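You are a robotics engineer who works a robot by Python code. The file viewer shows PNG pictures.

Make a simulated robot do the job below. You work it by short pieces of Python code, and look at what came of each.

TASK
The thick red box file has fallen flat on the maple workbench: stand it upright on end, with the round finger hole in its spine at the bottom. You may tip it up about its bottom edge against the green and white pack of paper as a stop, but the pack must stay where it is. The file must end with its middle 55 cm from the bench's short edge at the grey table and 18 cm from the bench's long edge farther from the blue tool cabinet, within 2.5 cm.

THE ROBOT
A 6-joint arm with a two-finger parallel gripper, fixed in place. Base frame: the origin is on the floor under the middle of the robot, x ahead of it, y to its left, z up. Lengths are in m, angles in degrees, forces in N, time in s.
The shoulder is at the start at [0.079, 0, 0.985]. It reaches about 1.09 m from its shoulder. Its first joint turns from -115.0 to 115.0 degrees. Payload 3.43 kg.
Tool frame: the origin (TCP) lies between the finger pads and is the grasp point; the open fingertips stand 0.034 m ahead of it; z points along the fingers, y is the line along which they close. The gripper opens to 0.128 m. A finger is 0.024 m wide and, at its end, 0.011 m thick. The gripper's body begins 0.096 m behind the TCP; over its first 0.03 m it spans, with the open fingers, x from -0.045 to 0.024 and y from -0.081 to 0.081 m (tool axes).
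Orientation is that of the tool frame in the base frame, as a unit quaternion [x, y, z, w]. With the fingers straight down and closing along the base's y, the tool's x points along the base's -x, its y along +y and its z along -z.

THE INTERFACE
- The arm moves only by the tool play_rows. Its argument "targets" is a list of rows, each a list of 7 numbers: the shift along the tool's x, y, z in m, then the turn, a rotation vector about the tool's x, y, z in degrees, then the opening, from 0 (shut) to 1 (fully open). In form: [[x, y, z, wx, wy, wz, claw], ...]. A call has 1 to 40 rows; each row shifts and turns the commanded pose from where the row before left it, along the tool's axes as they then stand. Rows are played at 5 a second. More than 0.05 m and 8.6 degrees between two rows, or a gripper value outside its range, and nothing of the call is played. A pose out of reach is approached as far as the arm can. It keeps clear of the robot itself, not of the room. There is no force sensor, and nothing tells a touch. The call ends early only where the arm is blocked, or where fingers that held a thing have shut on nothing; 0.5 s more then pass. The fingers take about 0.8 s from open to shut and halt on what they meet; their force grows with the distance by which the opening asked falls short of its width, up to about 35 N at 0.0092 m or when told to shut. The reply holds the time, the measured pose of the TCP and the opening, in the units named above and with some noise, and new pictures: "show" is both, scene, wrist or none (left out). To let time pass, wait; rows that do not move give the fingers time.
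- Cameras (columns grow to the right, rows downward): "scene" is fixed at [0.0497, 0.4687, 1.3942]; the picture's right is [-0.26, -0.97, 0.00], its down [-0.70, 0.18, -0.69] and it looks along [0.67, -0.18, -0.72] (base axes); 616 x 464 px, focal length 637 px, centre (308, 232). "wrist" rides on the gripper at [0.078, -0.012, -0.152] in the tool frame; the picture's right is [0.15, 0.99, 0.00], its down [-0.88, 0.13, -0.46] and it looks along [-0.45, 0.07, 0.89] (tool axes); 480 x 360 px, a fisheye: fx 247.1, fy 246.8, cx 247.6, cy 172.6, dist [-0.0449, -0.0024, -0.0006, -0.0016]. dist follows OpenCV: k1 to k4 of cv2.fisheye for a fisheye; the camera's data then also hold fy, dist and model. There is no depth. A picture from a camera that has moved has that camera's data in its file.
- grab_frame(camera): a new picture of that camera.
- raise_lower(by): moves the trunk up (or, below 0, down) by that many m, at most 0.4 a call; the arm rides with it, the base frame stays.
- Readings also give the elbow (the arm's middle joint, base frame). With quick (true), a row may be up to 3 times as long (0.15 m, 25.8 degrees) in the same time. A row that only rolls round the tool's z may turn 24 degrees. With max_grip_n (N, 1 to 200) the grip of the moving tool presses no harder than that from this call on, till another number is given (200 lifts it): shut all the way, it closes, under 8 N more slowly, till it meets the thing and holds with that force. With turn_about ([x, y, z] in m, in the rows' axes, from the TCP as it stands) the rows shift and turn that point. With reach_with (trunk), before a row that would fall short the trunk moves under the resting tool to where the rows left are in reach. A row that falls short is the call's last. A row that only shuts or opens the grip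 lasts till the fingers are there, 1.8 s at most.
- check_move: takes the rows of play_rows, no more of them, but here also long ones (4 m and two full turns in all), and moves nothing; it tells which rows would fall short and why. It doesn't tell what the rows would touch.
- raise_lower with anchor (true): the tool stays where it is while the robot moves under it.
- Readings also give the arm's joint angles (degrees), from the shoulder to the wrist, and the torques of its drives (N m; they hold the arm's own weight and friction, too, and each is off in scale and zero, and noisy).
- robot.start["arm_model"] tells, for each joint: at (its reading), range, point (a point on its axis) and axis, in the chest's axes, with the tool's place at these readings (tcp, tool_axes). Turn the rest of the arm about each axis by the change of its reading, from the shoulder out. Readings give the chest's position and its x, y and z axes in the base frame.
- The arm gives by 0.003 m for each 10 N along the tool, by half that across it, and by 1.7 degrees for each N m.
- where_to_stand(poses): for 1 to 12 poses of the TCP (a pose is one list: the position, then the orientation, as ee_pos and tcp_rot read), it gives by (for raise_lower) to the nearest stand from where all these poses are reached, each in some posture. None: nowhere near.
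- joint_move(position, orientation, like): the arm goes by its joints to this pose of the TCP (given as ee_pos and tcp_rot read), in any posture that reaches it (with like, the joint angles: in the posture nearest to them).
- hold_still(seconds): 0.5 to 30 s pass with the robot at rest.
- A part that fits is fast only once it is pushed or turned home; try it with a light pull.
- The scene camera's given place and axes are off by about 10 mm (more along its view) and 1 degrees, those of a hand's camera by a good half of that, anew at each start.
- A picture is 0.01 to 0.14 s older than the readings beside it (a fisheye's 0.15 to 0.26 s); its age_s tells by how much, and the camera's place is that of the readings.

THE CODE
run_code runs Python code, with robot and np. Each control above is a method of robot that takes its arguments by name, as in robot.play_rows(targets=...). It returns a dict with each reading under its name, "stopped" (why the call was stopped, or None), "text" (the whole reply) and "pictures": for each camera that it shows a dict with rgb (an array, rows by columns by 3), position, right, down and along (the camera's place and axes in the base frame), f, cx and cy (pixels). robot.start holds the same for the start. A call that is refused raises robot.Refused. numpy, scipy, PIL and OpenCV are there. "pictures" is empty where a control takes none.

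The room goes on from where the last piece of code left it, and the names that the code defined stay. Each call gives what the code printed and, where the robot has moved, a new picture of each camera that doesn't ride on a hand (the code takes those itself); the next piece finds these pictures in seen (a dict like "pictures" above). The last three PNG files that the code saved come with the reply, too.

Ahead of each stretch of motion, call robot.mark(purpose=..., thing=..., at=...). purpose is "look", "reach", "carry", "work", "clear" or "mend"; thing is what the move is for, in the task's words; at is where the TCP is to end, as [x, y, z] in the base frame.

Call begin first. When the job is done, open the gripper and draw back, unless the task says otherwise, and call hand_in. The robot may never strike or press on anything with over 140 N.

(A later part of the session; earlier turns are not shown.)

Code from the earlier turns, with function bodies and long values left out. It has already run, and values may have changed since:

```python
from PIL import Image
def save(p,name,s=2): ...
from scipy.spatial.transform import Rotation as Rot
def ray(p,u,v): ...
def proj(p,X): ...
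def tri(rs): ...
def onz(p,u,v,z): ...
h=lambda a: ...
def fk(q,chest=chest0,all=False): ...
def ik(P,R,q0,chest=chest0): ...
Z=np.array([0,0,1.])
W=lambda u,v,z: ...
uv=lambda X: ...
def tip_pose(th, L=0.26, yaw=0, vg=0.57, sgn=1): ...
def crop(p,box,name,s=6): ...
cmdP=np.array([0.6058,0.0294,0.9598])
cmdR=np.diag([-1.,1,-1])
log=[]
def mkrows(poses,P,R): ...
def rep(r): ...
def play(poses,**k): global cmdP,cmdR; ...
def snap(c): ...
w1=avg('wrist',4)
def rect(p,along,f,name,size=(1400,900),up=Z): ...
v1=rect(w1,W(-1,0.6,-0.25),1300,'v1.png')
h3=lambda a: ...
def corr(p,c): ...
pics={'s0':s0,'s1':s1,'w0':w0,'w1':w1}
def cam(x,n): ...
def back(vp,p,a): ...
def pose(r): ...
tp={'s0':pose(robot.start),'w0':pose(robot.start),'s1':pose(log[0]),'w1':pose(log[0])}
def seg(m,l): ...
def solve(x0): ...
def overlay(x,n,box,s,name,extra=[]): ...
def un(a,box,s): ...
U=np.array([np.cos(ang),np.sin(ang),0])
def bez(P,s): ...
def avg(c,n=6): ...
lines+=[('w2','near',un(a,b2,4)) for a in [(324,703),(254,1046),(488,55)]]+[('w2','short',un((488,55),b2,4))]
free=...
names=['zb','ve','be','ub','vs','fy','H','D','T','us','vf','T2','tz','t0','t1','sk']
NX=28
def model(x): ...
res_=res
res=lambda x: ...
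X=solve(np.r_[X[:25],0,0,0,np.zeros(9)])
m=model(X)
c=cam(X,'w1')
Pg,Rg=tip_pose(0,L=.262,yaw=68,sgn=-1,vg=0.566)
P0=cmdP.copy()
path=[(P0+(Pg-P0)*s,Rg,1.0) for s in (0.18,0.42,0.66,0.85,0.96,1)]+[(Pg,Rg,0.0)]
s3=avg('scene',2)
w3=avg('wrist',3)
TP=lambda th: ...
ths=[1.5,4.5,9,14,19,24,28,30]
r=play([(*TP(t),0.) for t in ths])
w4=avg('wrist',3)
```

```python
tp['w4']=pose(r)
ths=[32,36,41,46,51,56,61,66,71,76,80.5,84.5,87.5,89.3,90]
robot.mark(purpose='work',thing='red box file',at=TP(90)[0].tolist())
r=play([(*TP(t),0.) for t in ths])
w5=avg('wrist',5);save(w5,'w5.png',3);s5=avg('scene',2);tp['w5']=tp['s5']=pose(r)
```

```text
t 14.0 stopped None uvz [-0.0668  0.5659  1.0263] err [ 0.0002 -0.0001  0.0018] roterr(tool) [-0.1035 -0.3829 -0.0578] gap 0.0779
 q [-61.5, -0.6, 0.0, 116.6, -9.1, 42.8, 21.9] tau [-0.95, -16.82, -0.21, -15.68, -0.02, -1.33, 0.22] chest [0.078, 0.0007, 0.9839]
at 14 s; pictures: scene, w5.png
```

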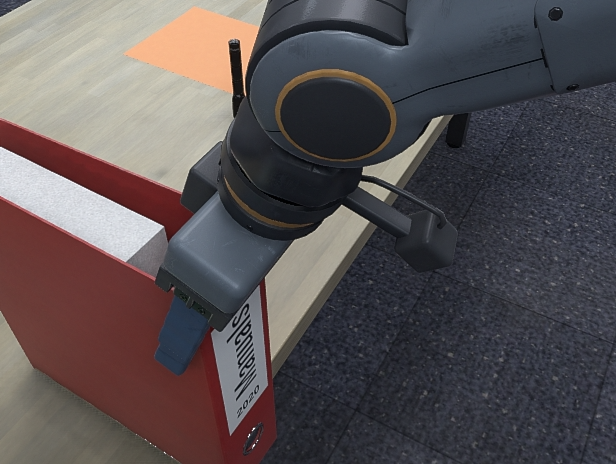

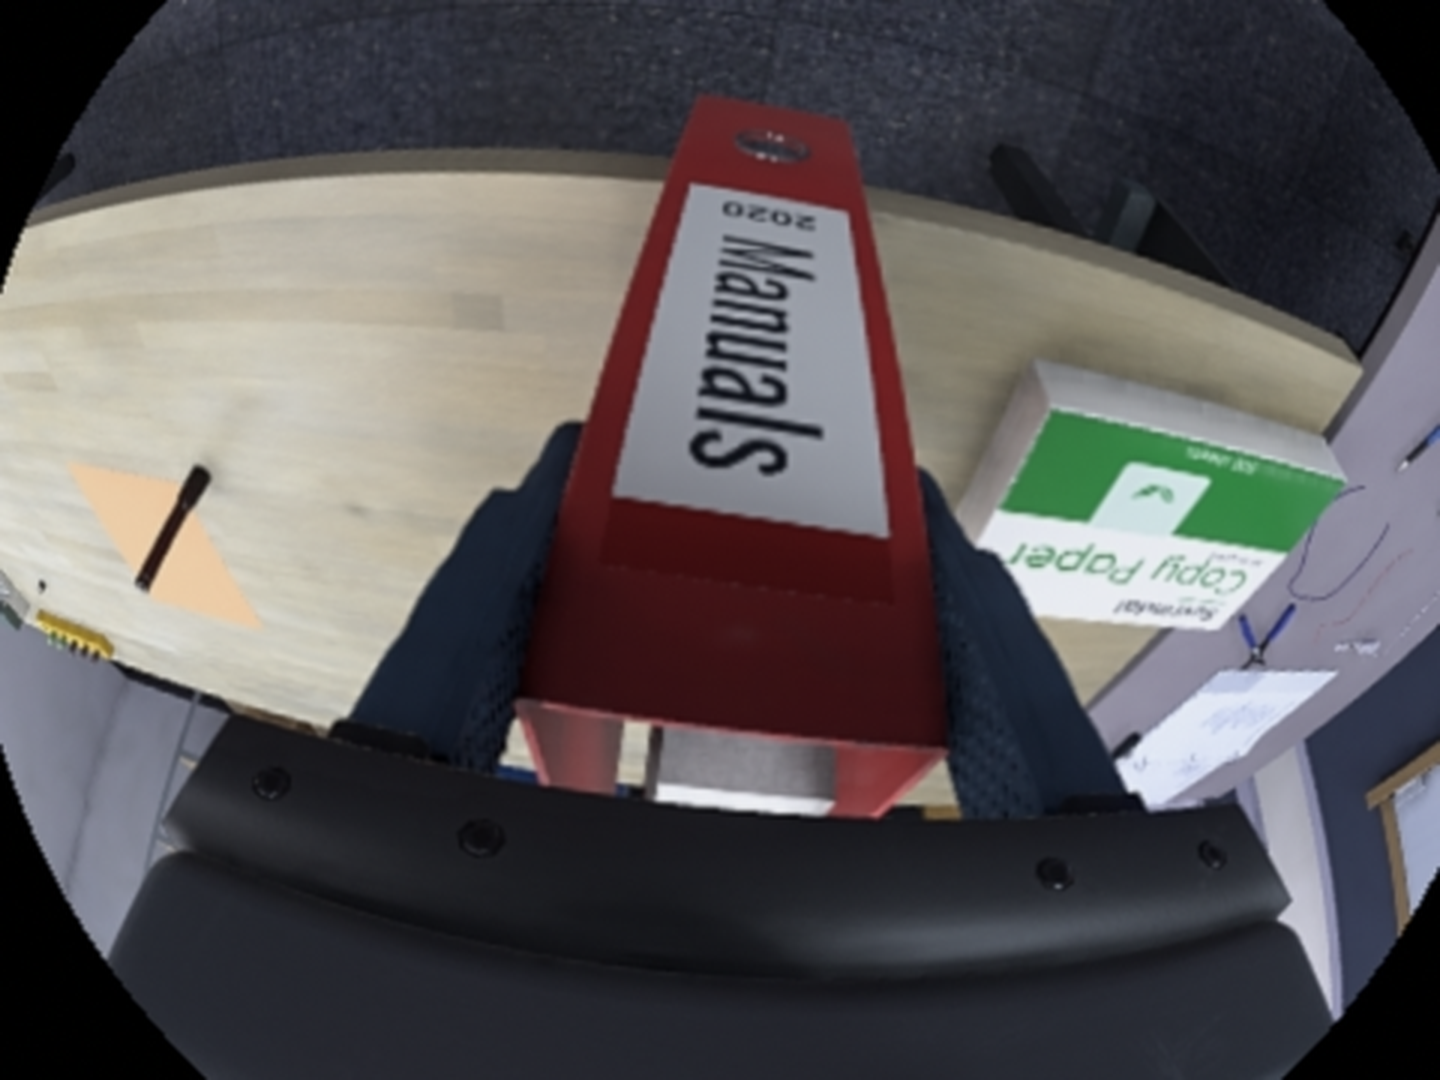

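```python
crop(w5,(300,80,480,260),'c1.png',6);crop(w5,(0,130,240,290),'c2.png',5);crop(w4,(260,0,440,220),'c3.png',5)
pics.update(w4=w4,w5=w5)
for c in (w5,cam(X,'w5')):
  for n,a in [('corner',(1361,370)),('s',(1322,430)),('s',(1160,632)),('s',(1087,704)),('n',(1100,265)),('n',(870,210)),('n',(665,180)),('n',(400,171)),('n',(100,204)),('or',(68,463)),('or',(263,630))]:
    print(n,uv(onz(c,*h3(a),0.7625)))
c=cam(X,'s0')
for a in [(620,86),(248,107)]: print(uv(onz(c,*h(a),.7625)))
```

```text
corner [-0.542   0.5992  0.7625]
s [-0.5433  0.6664  0.7625]
s [-0.5498  0.9645  0.7625]
s [-0.5494  1.1286  0.7625]
n [-0.2711  0.5987  0.7625]
n [-0.1265  0.6009  0.7625]
n [-0.0139  0.6015  0.7625]
n [0.1451 0.6032 0.7625]
n [0.44   0.6035 0.7625]
or [0.7069 0.93   0.7625]
or [0.4928 1.2164 0.7625]
corner [-0.5361  0.6009  0.7625]
s [-0.5373  0.6673  0.7625]
s [-0.5434  0.9634  0.7625]
s [-0.5428  1.1277  0.7625]
n [-0.2701  0.5981  0.7625]
n [-0.1278  0.5991  0.7625]
n [-0.0169  0.5987  0.7625]
n [0.14   0.599  0.7625]
n [0.4317 0.5967 0.7625]
or [0.7037 0.9201 0.7625]
or [0.4956 1.2101 0.7625]
[0.6909 0.9074 0.7625]
[0.4815 1.1885 0.7625]
at 14 s; pictures: c1.png, c2.png, c3.png
```

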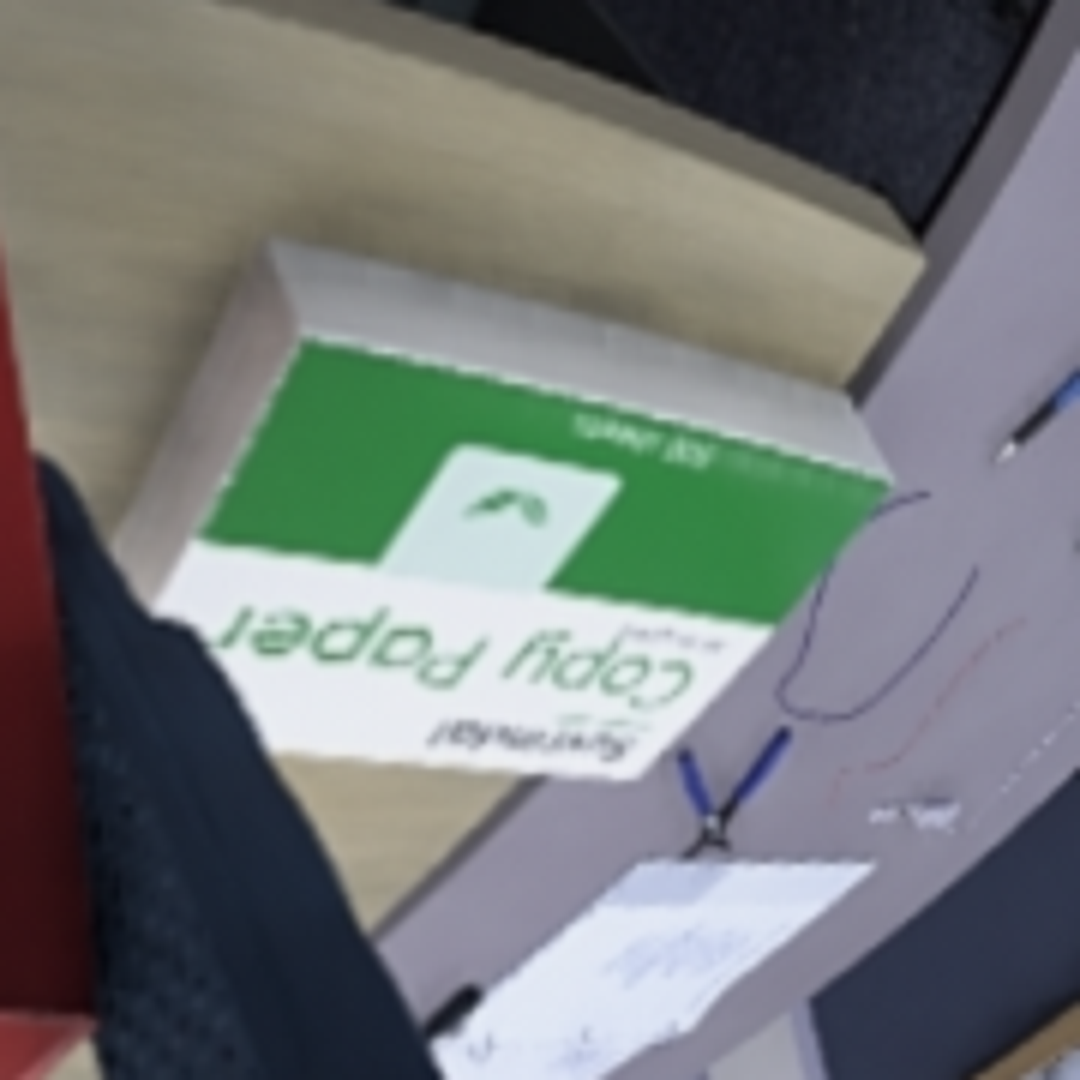

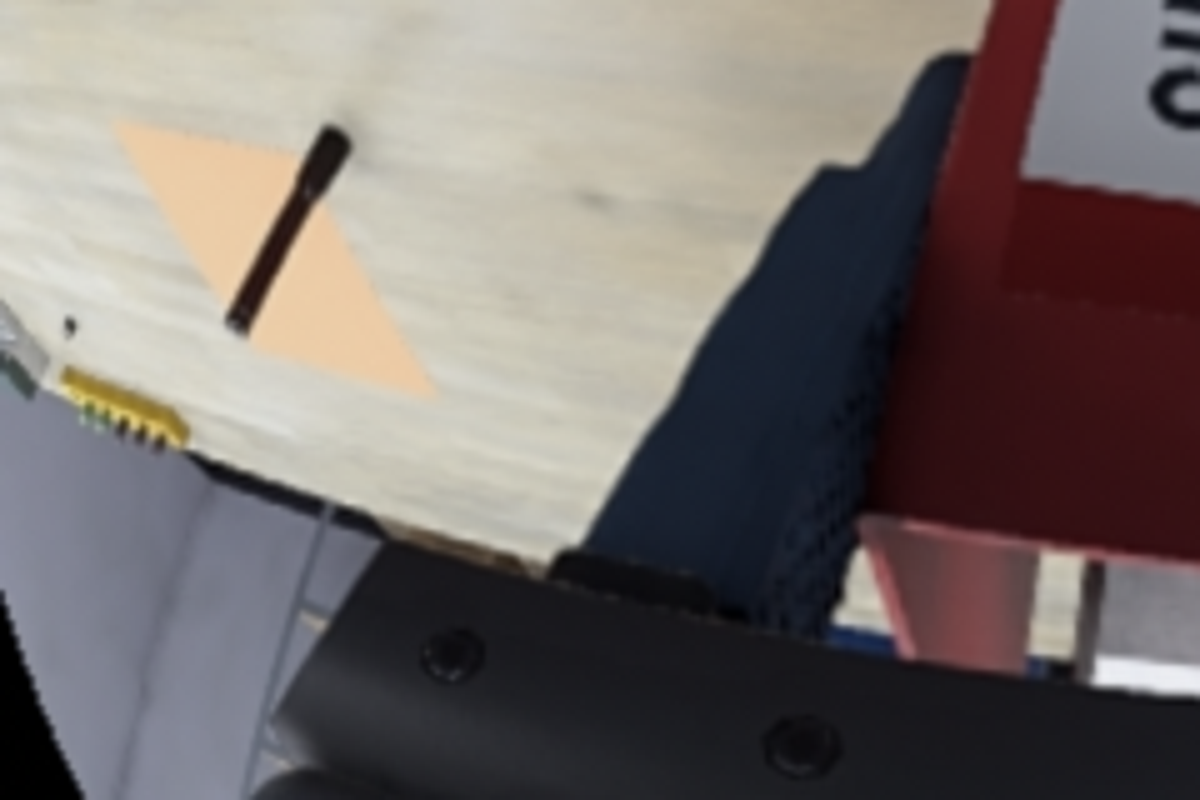

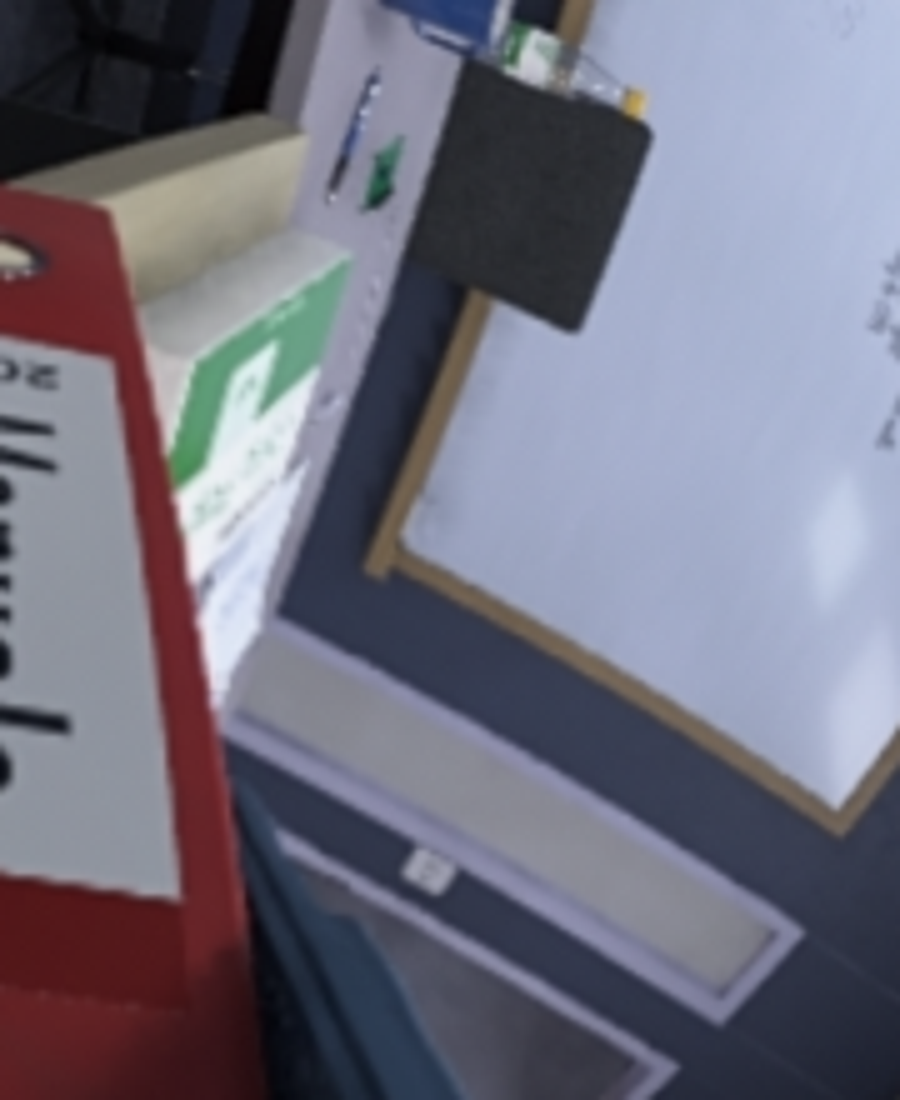

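```python
u5=lambda a:un(a,(300,80),6);u5b=lambda a:un(a,(0,130),5);u4=lambda a:un(a,(260,0),5)
lines+=[('w5','short',u5(a)) for a in [(924,262),(846,385),(528,778),(368,935)]]+[('w5','near',u5((924,262)))]+[('w5','near',h3(a)) for a in [(1100,265),(870,210),(665,180),(400,171),(100,204)]]+[('w5','far',u5b(a)) for a in [(195,452),(520,557)]]+[('w4','near',u4((307,137))),('w4','short',u4((307,137)))]+[('w4','near',h(a)) for a in [(2,454),(438,133)]]
free.update(or3=[('w5',u5b((112,119))),('s0',h((621,86)))],or1=[('w5',u5b((438,399))),('s0',h((247,107)))],spot=[('w5',u5b((594,201))),('s0',h((321,346)))],
 tt=[('w5',u5b((238,326))),('s0',h((468,84)))],
 pk1=[('w5',u5((303,335))),('w4',u4((192,357))),('w1',back(v1,w1,(542,430)))],pk2=[('w5',u5((893,480))),('w4',u4((351,255))),('w1',back(v1,w1,(392,358)))],
 pen=[('w5',u5((1003,457))),('w4',u4((332,198)))])
free['wb1'].append(('w4',u4((842,836))));free['win1'].append(('w4',u4((804,932))));free['win2'].append(('w4',u4((721,1025))));free['door1'].append(('w4',u4((679,1067))))
def res(x):
    r=res_(x);r[-(len(x)-NX):]*=0.12/0.35
    return np.r_[r,x[26]/.001]
X5=solve(np.r_[X,np.zeros(6)]);print(X5[NX:].reshape(-1,3))
def camf(x,n):
    c=cam(x,n)
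    if n[0]=='w':
        i=[k for k in pics if k[0]=='w'].index(n);c=corr(c,np.r_[0,0,0,x[NX+3*i:NX+3*i+3]])
    return c
for k,o in free.items(): print(k,uv(tri([ray(camf(X5,n),*a) for n,a in o])[0]))
for r_ in [robot.start]+log:
    q=np.array(r_['joint angles']);P,R,pp=fk(q,all=True)
    print(r_['joint torques'],'elbow r',round(np.linalg.norm((pp[3]-pp[1])[:2]),3),'wrist r',round(np.linalg.norm((pp[5]-pp[1])[:2]),3),'tcp r',round(np.linalg.norm((P-pp[1])[:2]),3))
```

```text
scene [ 0.0035 -0.0061  0.0122  0.0412  0.9362  0.1009] wrist [ 0.0053 -0.0056  0.0025 -0.1601 -0.3243  0.3145]
{'zb': (0.7625, 0.0009), 've': (0.5976, 0.0011), 'be': (0.0046, 0.1525), 'ub': (-0.0276, 0.0016), 'vs': (0.547, 0.0012), 'fy': (0.0984, 0.1556), 'H': (0.3146, 0.0013), 'D': (0.2796, 0.0014), 'T': (0.0752, 0.0007), 'us': (-0.545, 0.0044), 'vf': (1.498, 0.0069), 'T2': (0.0649, 0.0011), 'tz': (0.0334, 0.0011), 't0': (-0.0023, 0.0012), 't1': (0.0014, 0.0006), 'sk': (0.0029, 0.0006)}
[ 0.5  0.8  0.4 -0.1 -0.3 -0.2 -0.3 -0.9  0.   0.4 -0.2  0.7 -1.  -1.3
 -1.3  0.1 -1.   0.9 -0.1 -1.9  0.1 -0.5  1.9  0.   1.2 -0.1  0.6  0.
 -0.1 -0.3 -0.7 -0.8 -2.   1.1 -0.9 -0.  -0.7  0.3 -0.6  0.2 -0.3 -0.2
  0.2 -0.6  0.8 -0.2 -0.5 -0.   1.5  0.2  1.7  0.3  0.8 -0.2  0.1  1.2
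 -0.2 -0.6  0.1 -0.4 -0.3 -1.1  0.3 -0.2 -0.2  0.2  0.1  0.8 -0.4 -0.1
  0.8  0.6 -0.2  0.2  0.1  0.7  0.4  0.4  0.4  0.6  0.9  0.  -0.5 -1.7
  0.4  0.5 -0.6  3.1  1.  -1.8  0.   1.5 -0.9 -0.3 -0.7 -1.5 -0.9 -0.3
 -0.6  1.2  2.6  2.8  0.9  0.2 -0.6 -0.1 -1.   0.9  0.3  0.7  0.4  1.5
 -1.2 -1.2 -0.9 -0.8 -2.  -2.2 -0.7  0.5 -0.3 -0.7  0.9  0.5 -0.8  0.9
  0.  -0.2  1.  -0.5 -0.6  0.3 -0.1 -0.   0.7 -0.1 -0.6  0.5  0.1  0.
  0.7 -0.4 -0.2  0.7  0.1 -0.7  0.5 -0.8 -1.1 -0.3 -0.5 -0.4 -1.  -1.7
  1.6 -0.2 -1.  -0.2 -1.1  0.1 -0.2 -0.   0.3  1.3 -0.5  0.2  0.5 -0.6
  1.7  1.  -0.3  0.2 -0.3 -0.2  0.4 -0.5 -0.1 -0.8 -0.   0.5  0.4  0.4
  0.9  1.6 -0.3 -0.1 -0.6  0.3  0.5 -0.1  0.6 -0.9 -0.2  0.1 -0.2  0.4
 -0.5 -0.  -0.8  0.7  0.1 -0.1 -1.1  2.2  0.3 -1.7 -0.6  1.   0.6  0.1
 -0.6 -0.6  0.6 -1.2  0.1  1.   0.3 -0.6  0.8  0.   0.9  0.1  0.9 -0.9
  0.4 -0.3 -0.5  0.5 -0.1 -0.3 -0.2 -0.9 -0.3 -2.8 -1.4  0.   0.9  0.8
  0.2  1.4  1.5  0.2  0.3  0.3  1.4]
[[-0.116  -0.0557 -0.3073]
 [-0.0881 -0.9646 -0.4774]
 [ 0.0013  0.3245  0.2747]
 [ 0.0783  0.4917  0.5224]
 [ 0.07    0.0939  0.0945]]
wb1 [-2.78    2.1139  2.3207]
win1 [-2.7046  2.4125  2.3879]
win2 [-2.6922  2.883   2.3827]
door1 [-2.7383  3.1704  2.3962]
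door2 [-2.8594  4.4136  2.3796]
lab1 [0.2406 0.546  0.7727]
lab2 [0.2405 0.5488 0.83  ]
lab3 [0.0909 0.5481 0.8301]
lab4 [0.0899 0.5458 0.7725]
batt [0.0483 0.9637 0.7645]
or3 [0.6838 0.9053 0.7655]
or1 [0.474  1.1836 0.7674]
spot [0.2398 0.9109 0.7669]
tt [0.4207 0.891  0.8989]
pk1 [-0.254   0.6711  0.8136]
pk2 [-0.5364  0.6681  0.8182]
pen [-0.7002  0.6755  0.7577]
[-0.85, -19.37, -0.12, -11.09, 0.03, -0.06, 0.22] elbow r 0.142 wrist r 0.528 tcp r 0.529
[-0.09, -29.13, -0.21, -9.65, 0.77, 0.89, 0.21] elbow r 0.295 wrist r 0.634 tcp r 0.547
[-0.45, -32.59, -0.15, -6.74, 0.66, 1.0, 0.18] elbow r 0.392 wrist r 0.644 tcp r 0.55
[-0.49, -32.98, -0.49, -6.56, 1.29, 2.6, 0.03] elbow r 0.378 wrist r 0.585 tcp r 0.541
[-1.71, -26.8, -0.05, -10.0, 2.12, 2.38, -0.17] elbow r 0.227 wrist r 0.529 tcp r 0.526
[-0.95, -16.82, -0.21, -15.68, -0.02, -1.33, 0.22] elbow r 0.037 wrist r 0.432 tcp r 0.524
at 14 s; pictures: none, as the robot has not moved
```

```python
P90,R90=TP(90)
dT=W(0.070,0.089,0)
rotU=lambda d:Rot.from_rotvec(U*np.radians(d)).as_matrix()
robot.mark(purpose='carry',thing='red box file',at=(P90+dT).tolist())
r=play([(P90+Z*z+dT*s,rotU(a)@R90,0.) for z,s,a in [(.002,0,.6),(.007,0.01,1.2),(.011,0.04,1.5)]])
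w6=avg('wrist',3);save(w6,'w6.png',3);s6=avg('scene',2);tp['w6']=tp['s6']=pose(r)
Image.fromarray(np.hstack([s5['rgb'][80:,:320],s6['rgb'][80:,:320]])).resize((1600,960),Image.BICUBIC).save('c1.png')
```

```text
t 15.0 stopped None uvz [-0.0633  0.569   1.0356] err [ 0.0009 -0.0006  0.0001] roterr(tool) [-0.3078  0.7719  0.094 ] gap 0.0779
 q [-60.8, -1.0, 0.0, 115.6, -8.2, 43.6, 20.6] tau [-0.57, -18.72, -0.21, -16.56, -0.37, -1.69, 0.22] chest [0.078, 0.0008, 0.984]
at 15 s; pictures: scene, w6.png, c1.png
```

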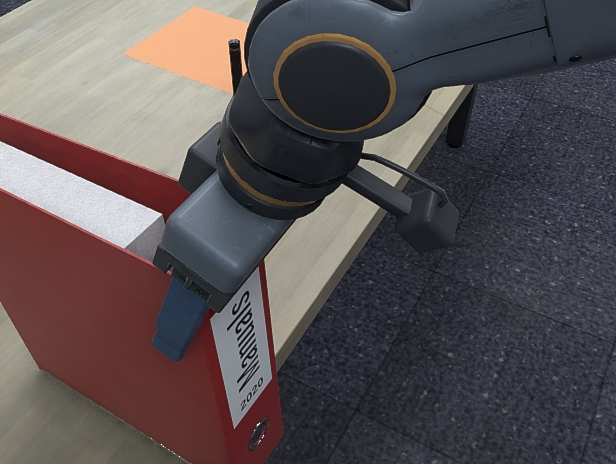

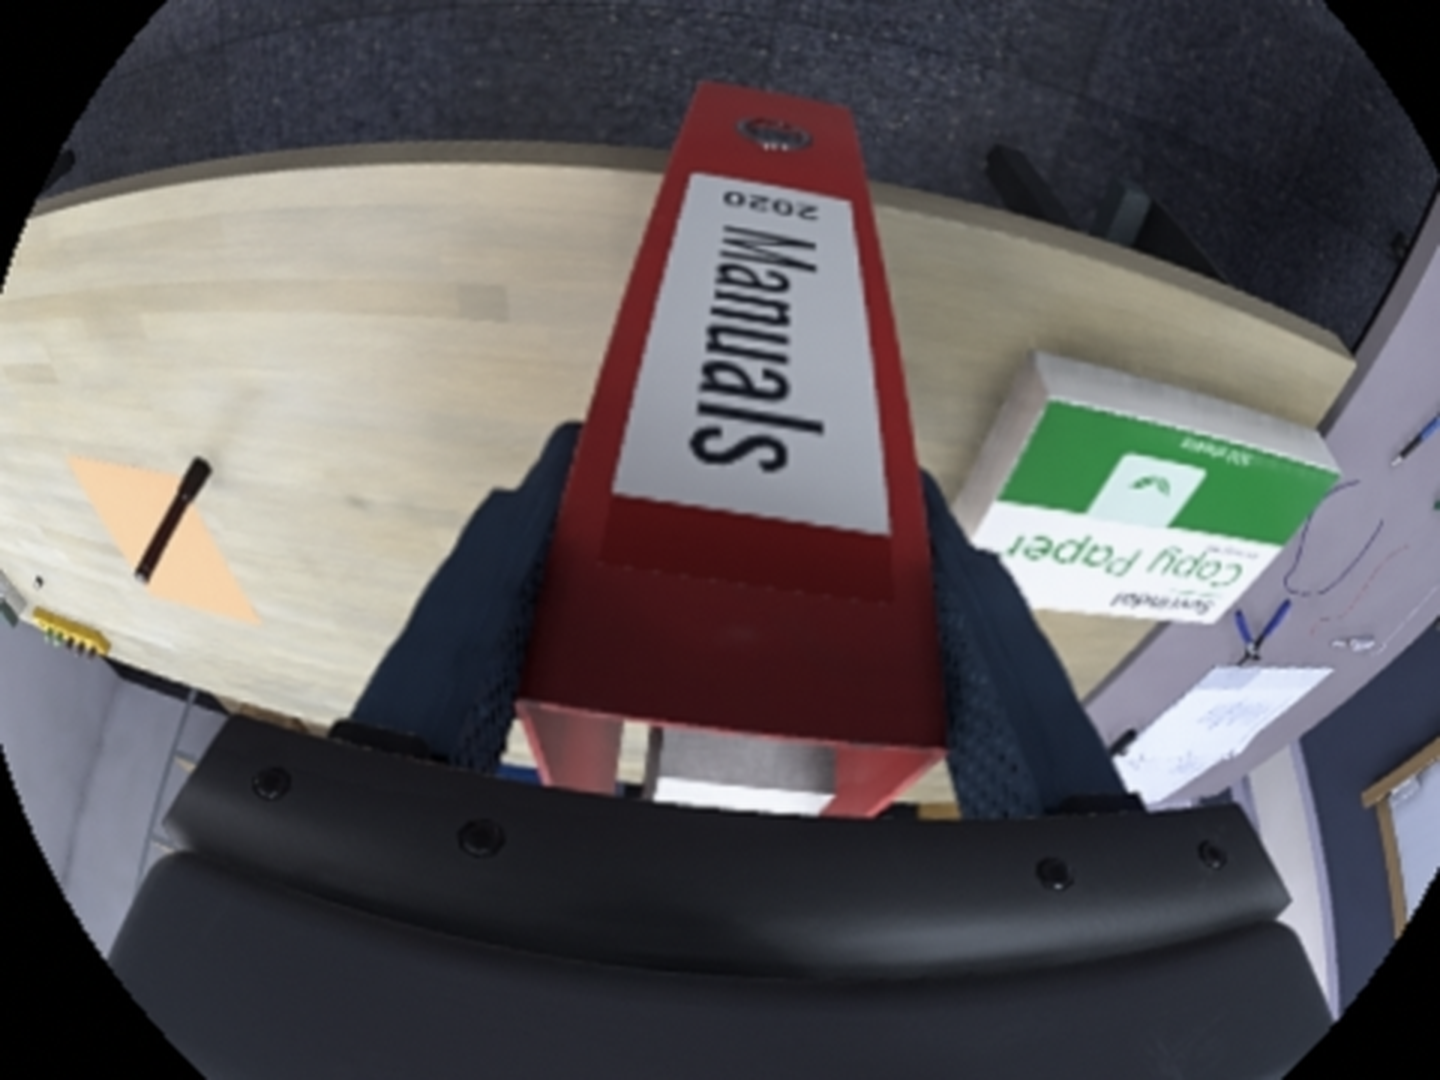

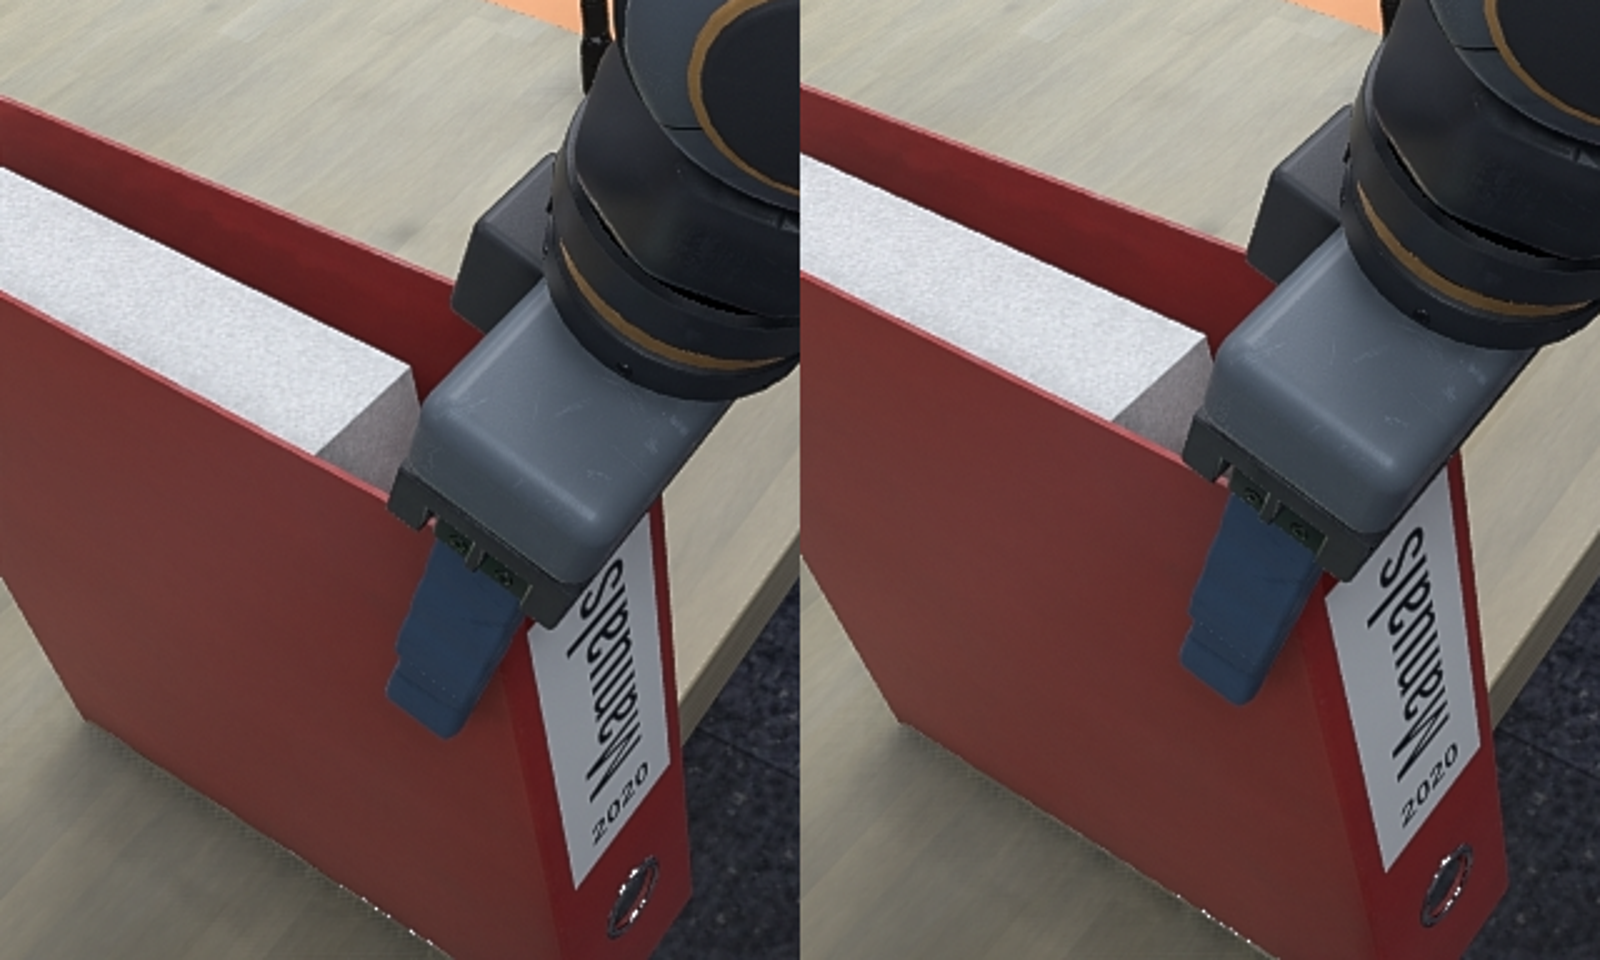

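```python
robot.mark(purpose='carry',thing='red box file',at=(P90+dT).tolist())
ss=[0.08,0.16,0.27,0.39,0.51,0.63,0.75,0.85,0.93]
path=[(P90+Z*.011+dT*s,rotU(1.5)@R90,0.) for s in ss]+[(P90+Z*z+dT*s,rotU(a)@R90,0.) for z,s,a in [(.009,0.98,1.6),(.005,1,1.8),(.0015,1,2.0),(-.0005,1,2.0)]]
r=play(path)
w7=avg('wrist',4);save(w7,'w7.png',3);s7=avg('scene',2);tp['w7']=tp['s7']=pose(r);save(s7,'s7.png')
```

```text
t 17.9 stopped None uvz [0.0024 0.6553 1.0271] err [-0.0006  0.0003  0.0031] roterr(tool) [ 0.2822 -1.8209  0.4402] gap 0.0775
 q [-51.3, 7.6, 0.0, 107.7, -4.8, 39.2, 9.9] tau [-1.0, -17.78, -0.39, -12.45, -0.11, -0.66, 0.05] chest [0.0779, 0.0005, 0.984]
at 18 s; pictures: scene, w7.png, s7.png
```

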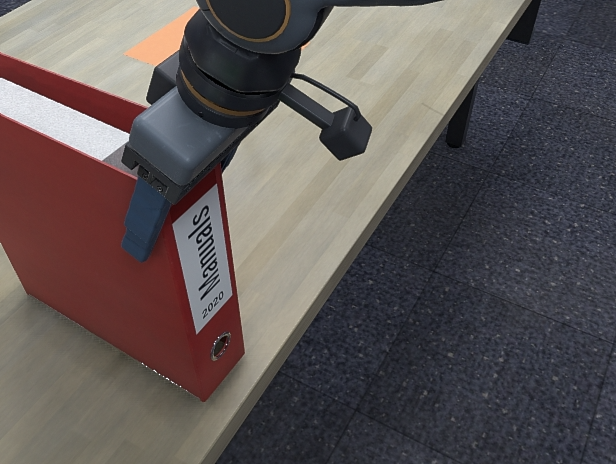

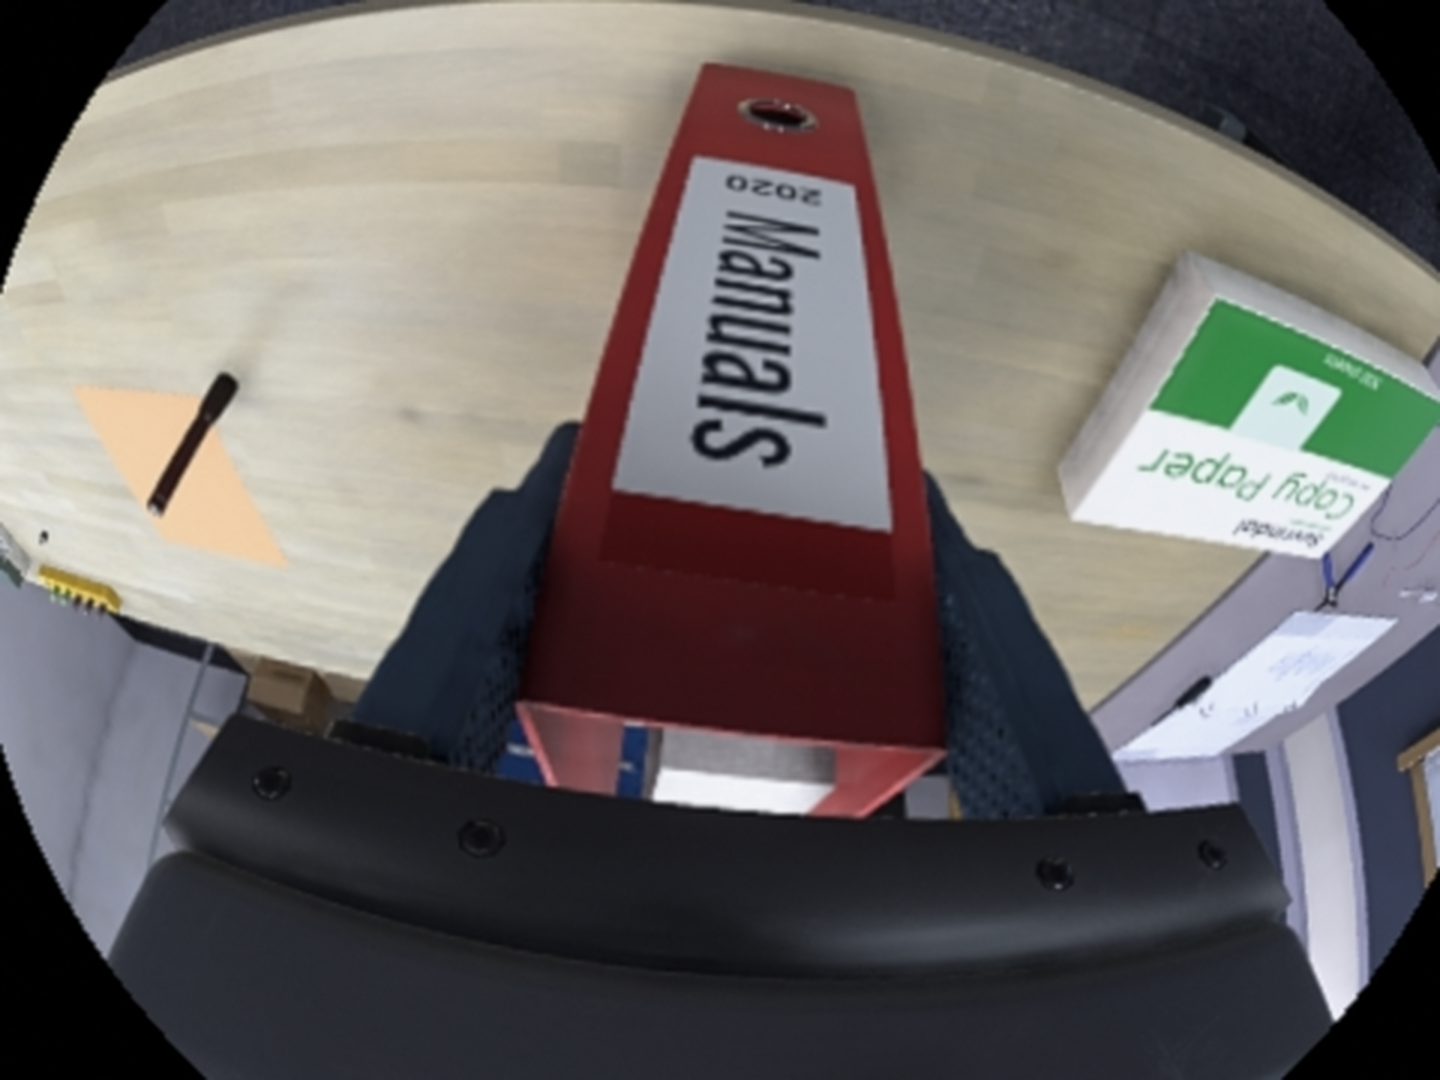

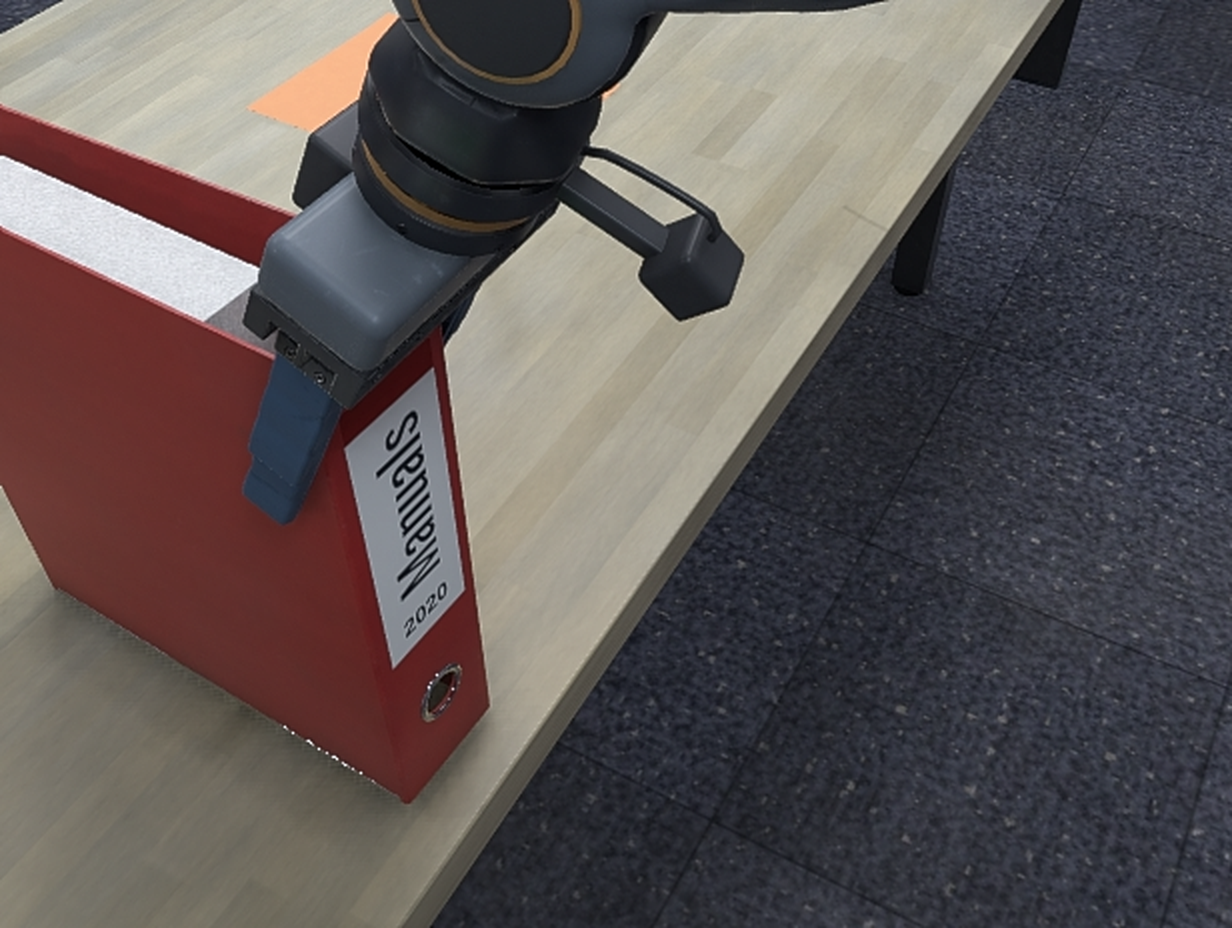

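```python
cs=corr(s7,X5[:6]);cw=corr(w7,X5[6:12])
for n,a in [('spine L',(408,803)),('spine R',(490,707)),('far L',(54,588)),('edge',(403,927)),('edge',(600,640))]: print('scene',n,uv(onz(cs,*h(a),.7625)))
for n,a in [('spine L',(853,87)),('spine R',(703,63)),('edge',(790,16)),('short',(1268,553)),('short',(1088,709)),('short',(1420,366)),('pack',(1187,251))]: print('wrist',n,uv(onz(cw,*h3(a),.7625)))
print('pack before',uv(onz(cam(X5,'w5'),*u5((273,239)),.7625)))
for n,a,b in [('lab top L',(345,446),(892,532)),('lab top R',(433,368),(613,489)),('lab bot L',(393,669),(855,186)),('lab bot R',(464,589),(695,156)),('bot L',(408,803),(853,87)),('bot R',(490,707),(703,63))]:
    P,e=tri([ray(cs,*h(a)),ray(cw,*h3(b))]);print(n,uv(P),np.round(e,4))
```

```text
scene spine L [-0.032   0.6348  0.7625]
scene spine R [0.0414 0.63   0.7625]
scene far L [-0.0209  0.9128  0.7625]
scene edge [-0.0898  0.596   0.7625]
scene edge [0.1142 0.5988 0.7625]
wrist spine L [-0.0364  0.6333  0.7625]
wrist spine R [0.0382 0.6313 0.7625]
wrist edge [-0.0002  0.5996  0.7625]
wrist short [-0.5449  0.9469  0.7625]
wrist short [-0.5288  1.324   0.7625]
wrist short [-0.5427  0.6805  0.7625]
wrist pack [-0.2561  0.6761  0.7625]
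pack before [-0.2578  0.6743  0.7625]
lab top L [-0.0292  0.6308  1.0369] [0.0001 0.0001]
lab top R [0.0261 0.6283 1.0363] [0.0001 0.0001]
lab bot L [-0.0288  0.63    0.8882] [0.0006 0.0006]
lab bot R [0.0272 0.6271 0.889 ] [0.0001 0.0001]
bot L [-0.0354  0.6309  0.771 ] [0.0003 0.0003]
bot R [0.0379 0.6283 0.7692] [0.0009 0.0009]
at 18 s; pictures: none, as the robot has not moved
```

```python
P0,R0=cmdP.copy(),cmdR.copy()
Pe=P0+W(0,-0.085,0.125)
robot.mark(purpose='clear',thing='red box file',at=Pe.tolist())
path=[(P0,R0,1.0)]+[(P0+(Pe-P0)*s,R0,1.0) for s in (0.08,0.26,0.5,0.74,0.92,1)]
print(robot.check_move(targets=mkrows(path,cmdP,cmdR))['text'])
r=play(path)
w8=avg('wrist',4);save(w8,'w8.png',3);s8=avg('scene',2);save(s8,'s8.png')
```

```text
every row is in reach
t 20.4 stopped None uvz [0.0042 0.5708 1.1513] err [0.0012 0.0008 0.0023] roterr(tool) [ 0.0336  0.024  -0.1116] gap 0.1276
 q [-52.2, -6.3, 0.0, 105.5, -3.6, 57.1, 8.5] tau [-0.85, -11.09, -0.13, -12.62, 0.03, -0.47, 0.21] chest [0.078, 0.0006, 0.984]
at 20 s; pictures: scene, w8.png, s8.png
```

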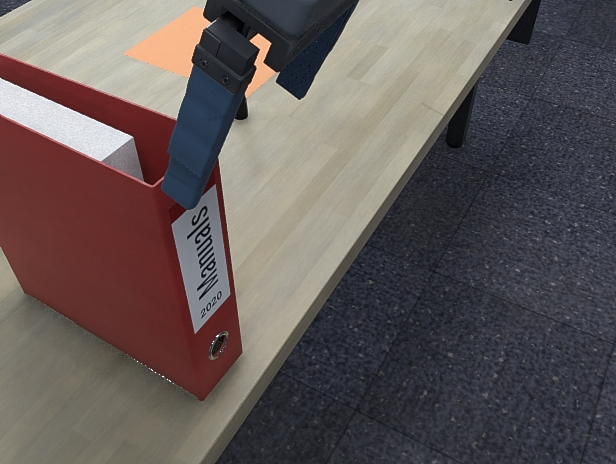

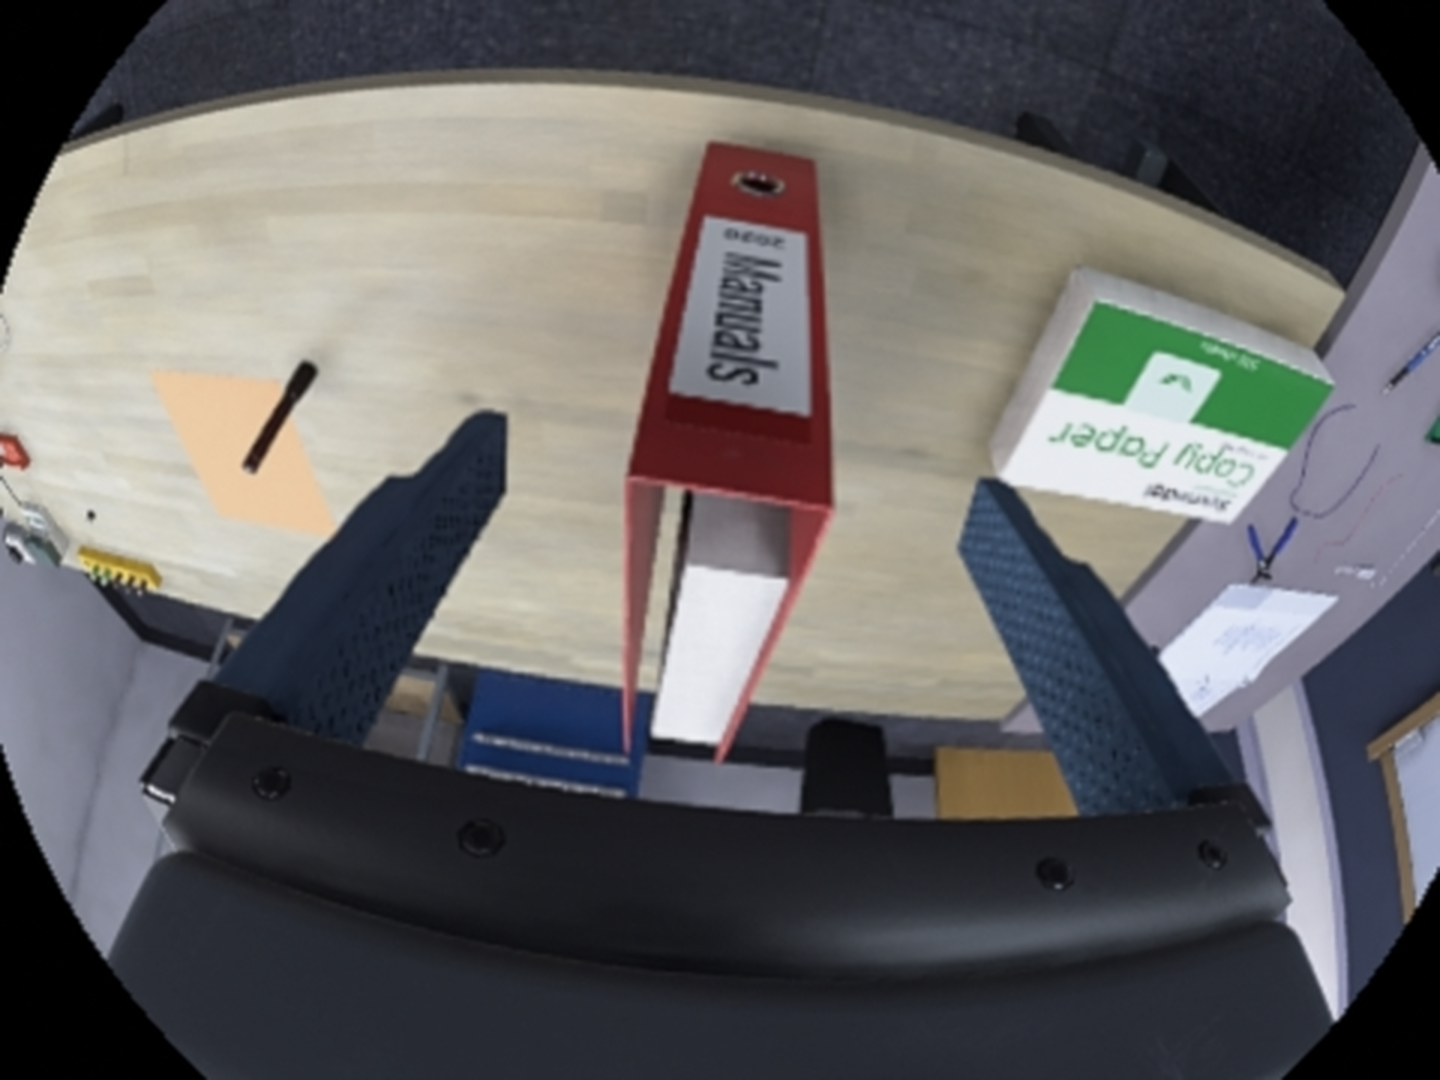

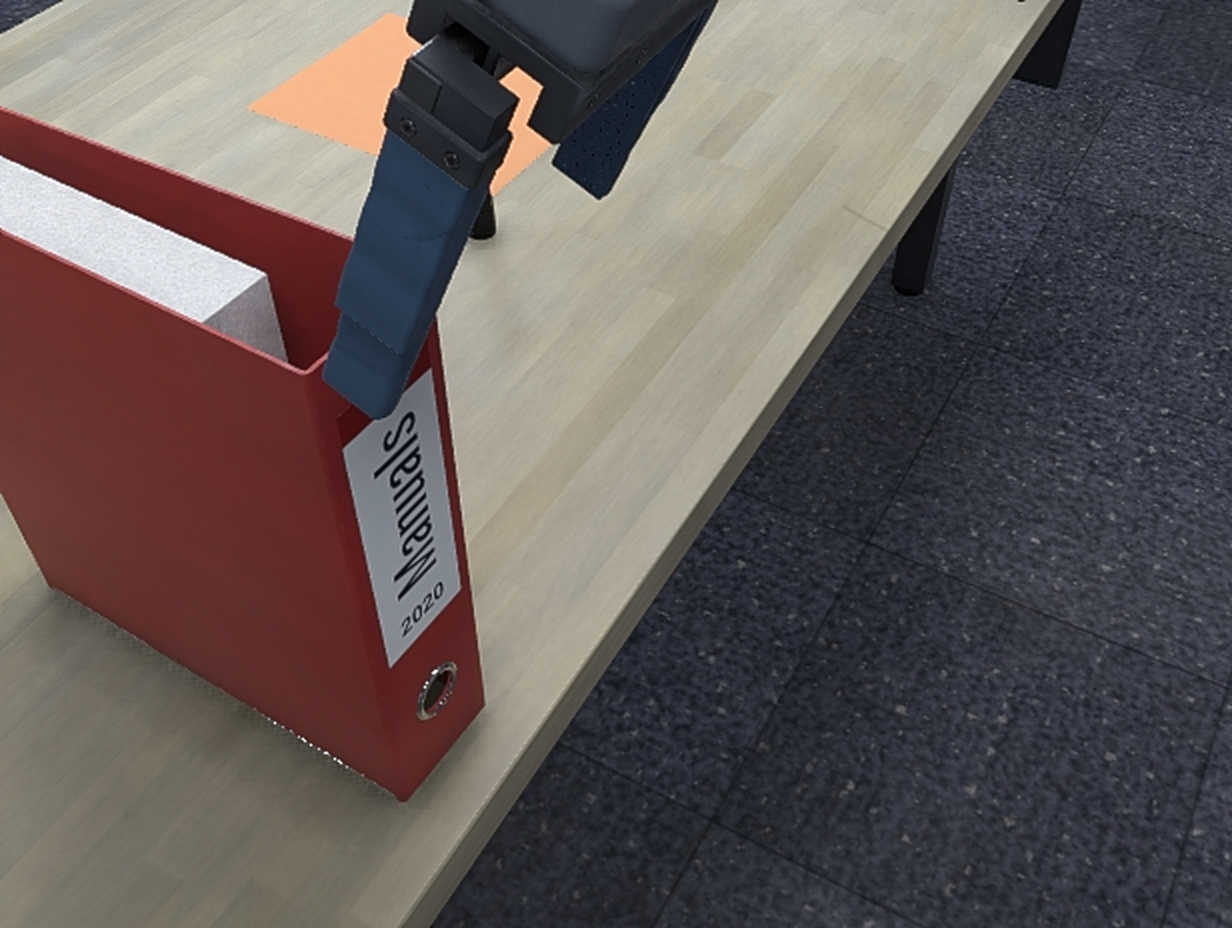

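```python
cs=corr(s8,X5[:6]);cw=corr(w8,X5[6:12])
for n,a in [('spine L',(402,802)),('spine R',(485,705)),('far L',(49,586))]: print('scene',n,uv(onz(cs,*h(a),.7625)))
for n,a,z in [('spine L',(815,158),0),('spine R',(708,142),0),('top L',(834,508),.315),('top R',(626,478),.315),('far top L',(721,764),.315),('far top R',(626,755),.315),('edge',(770,94),0),('corner',(1345,294),0),('short',(1187,520),0),('short',(1001,720),0),('pack',(1076,266),0)]: print('wrist',n,uv(onz(cw,*h3(a),.7625+z)))
c=cam(X5,'s0');print('battery ends',[uv(onz(c,*h(a),.769)) for a in [(37,492),(117,476)]])
```

```text
scene spine L [-0.0332  0.638   0.7625]
scene spine R [0.0411 0.6333 0.7625]
scene far L [-0.0213  0.9167  0.7625]
wrist spine L [-0.0344  0.6351  0.7625]
wrist spine R [0.0406 0.6344 0.7625]
wrist top L [-0.0376  0.6382  1.0775]
wrist top R [0.0388 0.6364 1.0775]
wrist far top L [-0.0243  0.9206  1.0775]
wrist far top R [0.0416 0.9259 1.0775]
wrist edge [0.0035 0.5911 0.7625]
wrist corner [-0.5406  0.6013  0.7625]
wrist short [-0.5379  0.9403  0.7625]
wrist short [-0.532   1.4904  0.7625]
wrist pack [-0.2527  0.6749  0.7625]
battery ends [array([0.0286, 0.9777, 0.769 ]), array([0.0655, 0.9429, 0.769 ])]
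at 20 s; pictures: none, as the robot has not moved
```

Request:
hand_in()

```text
Handed in.
```

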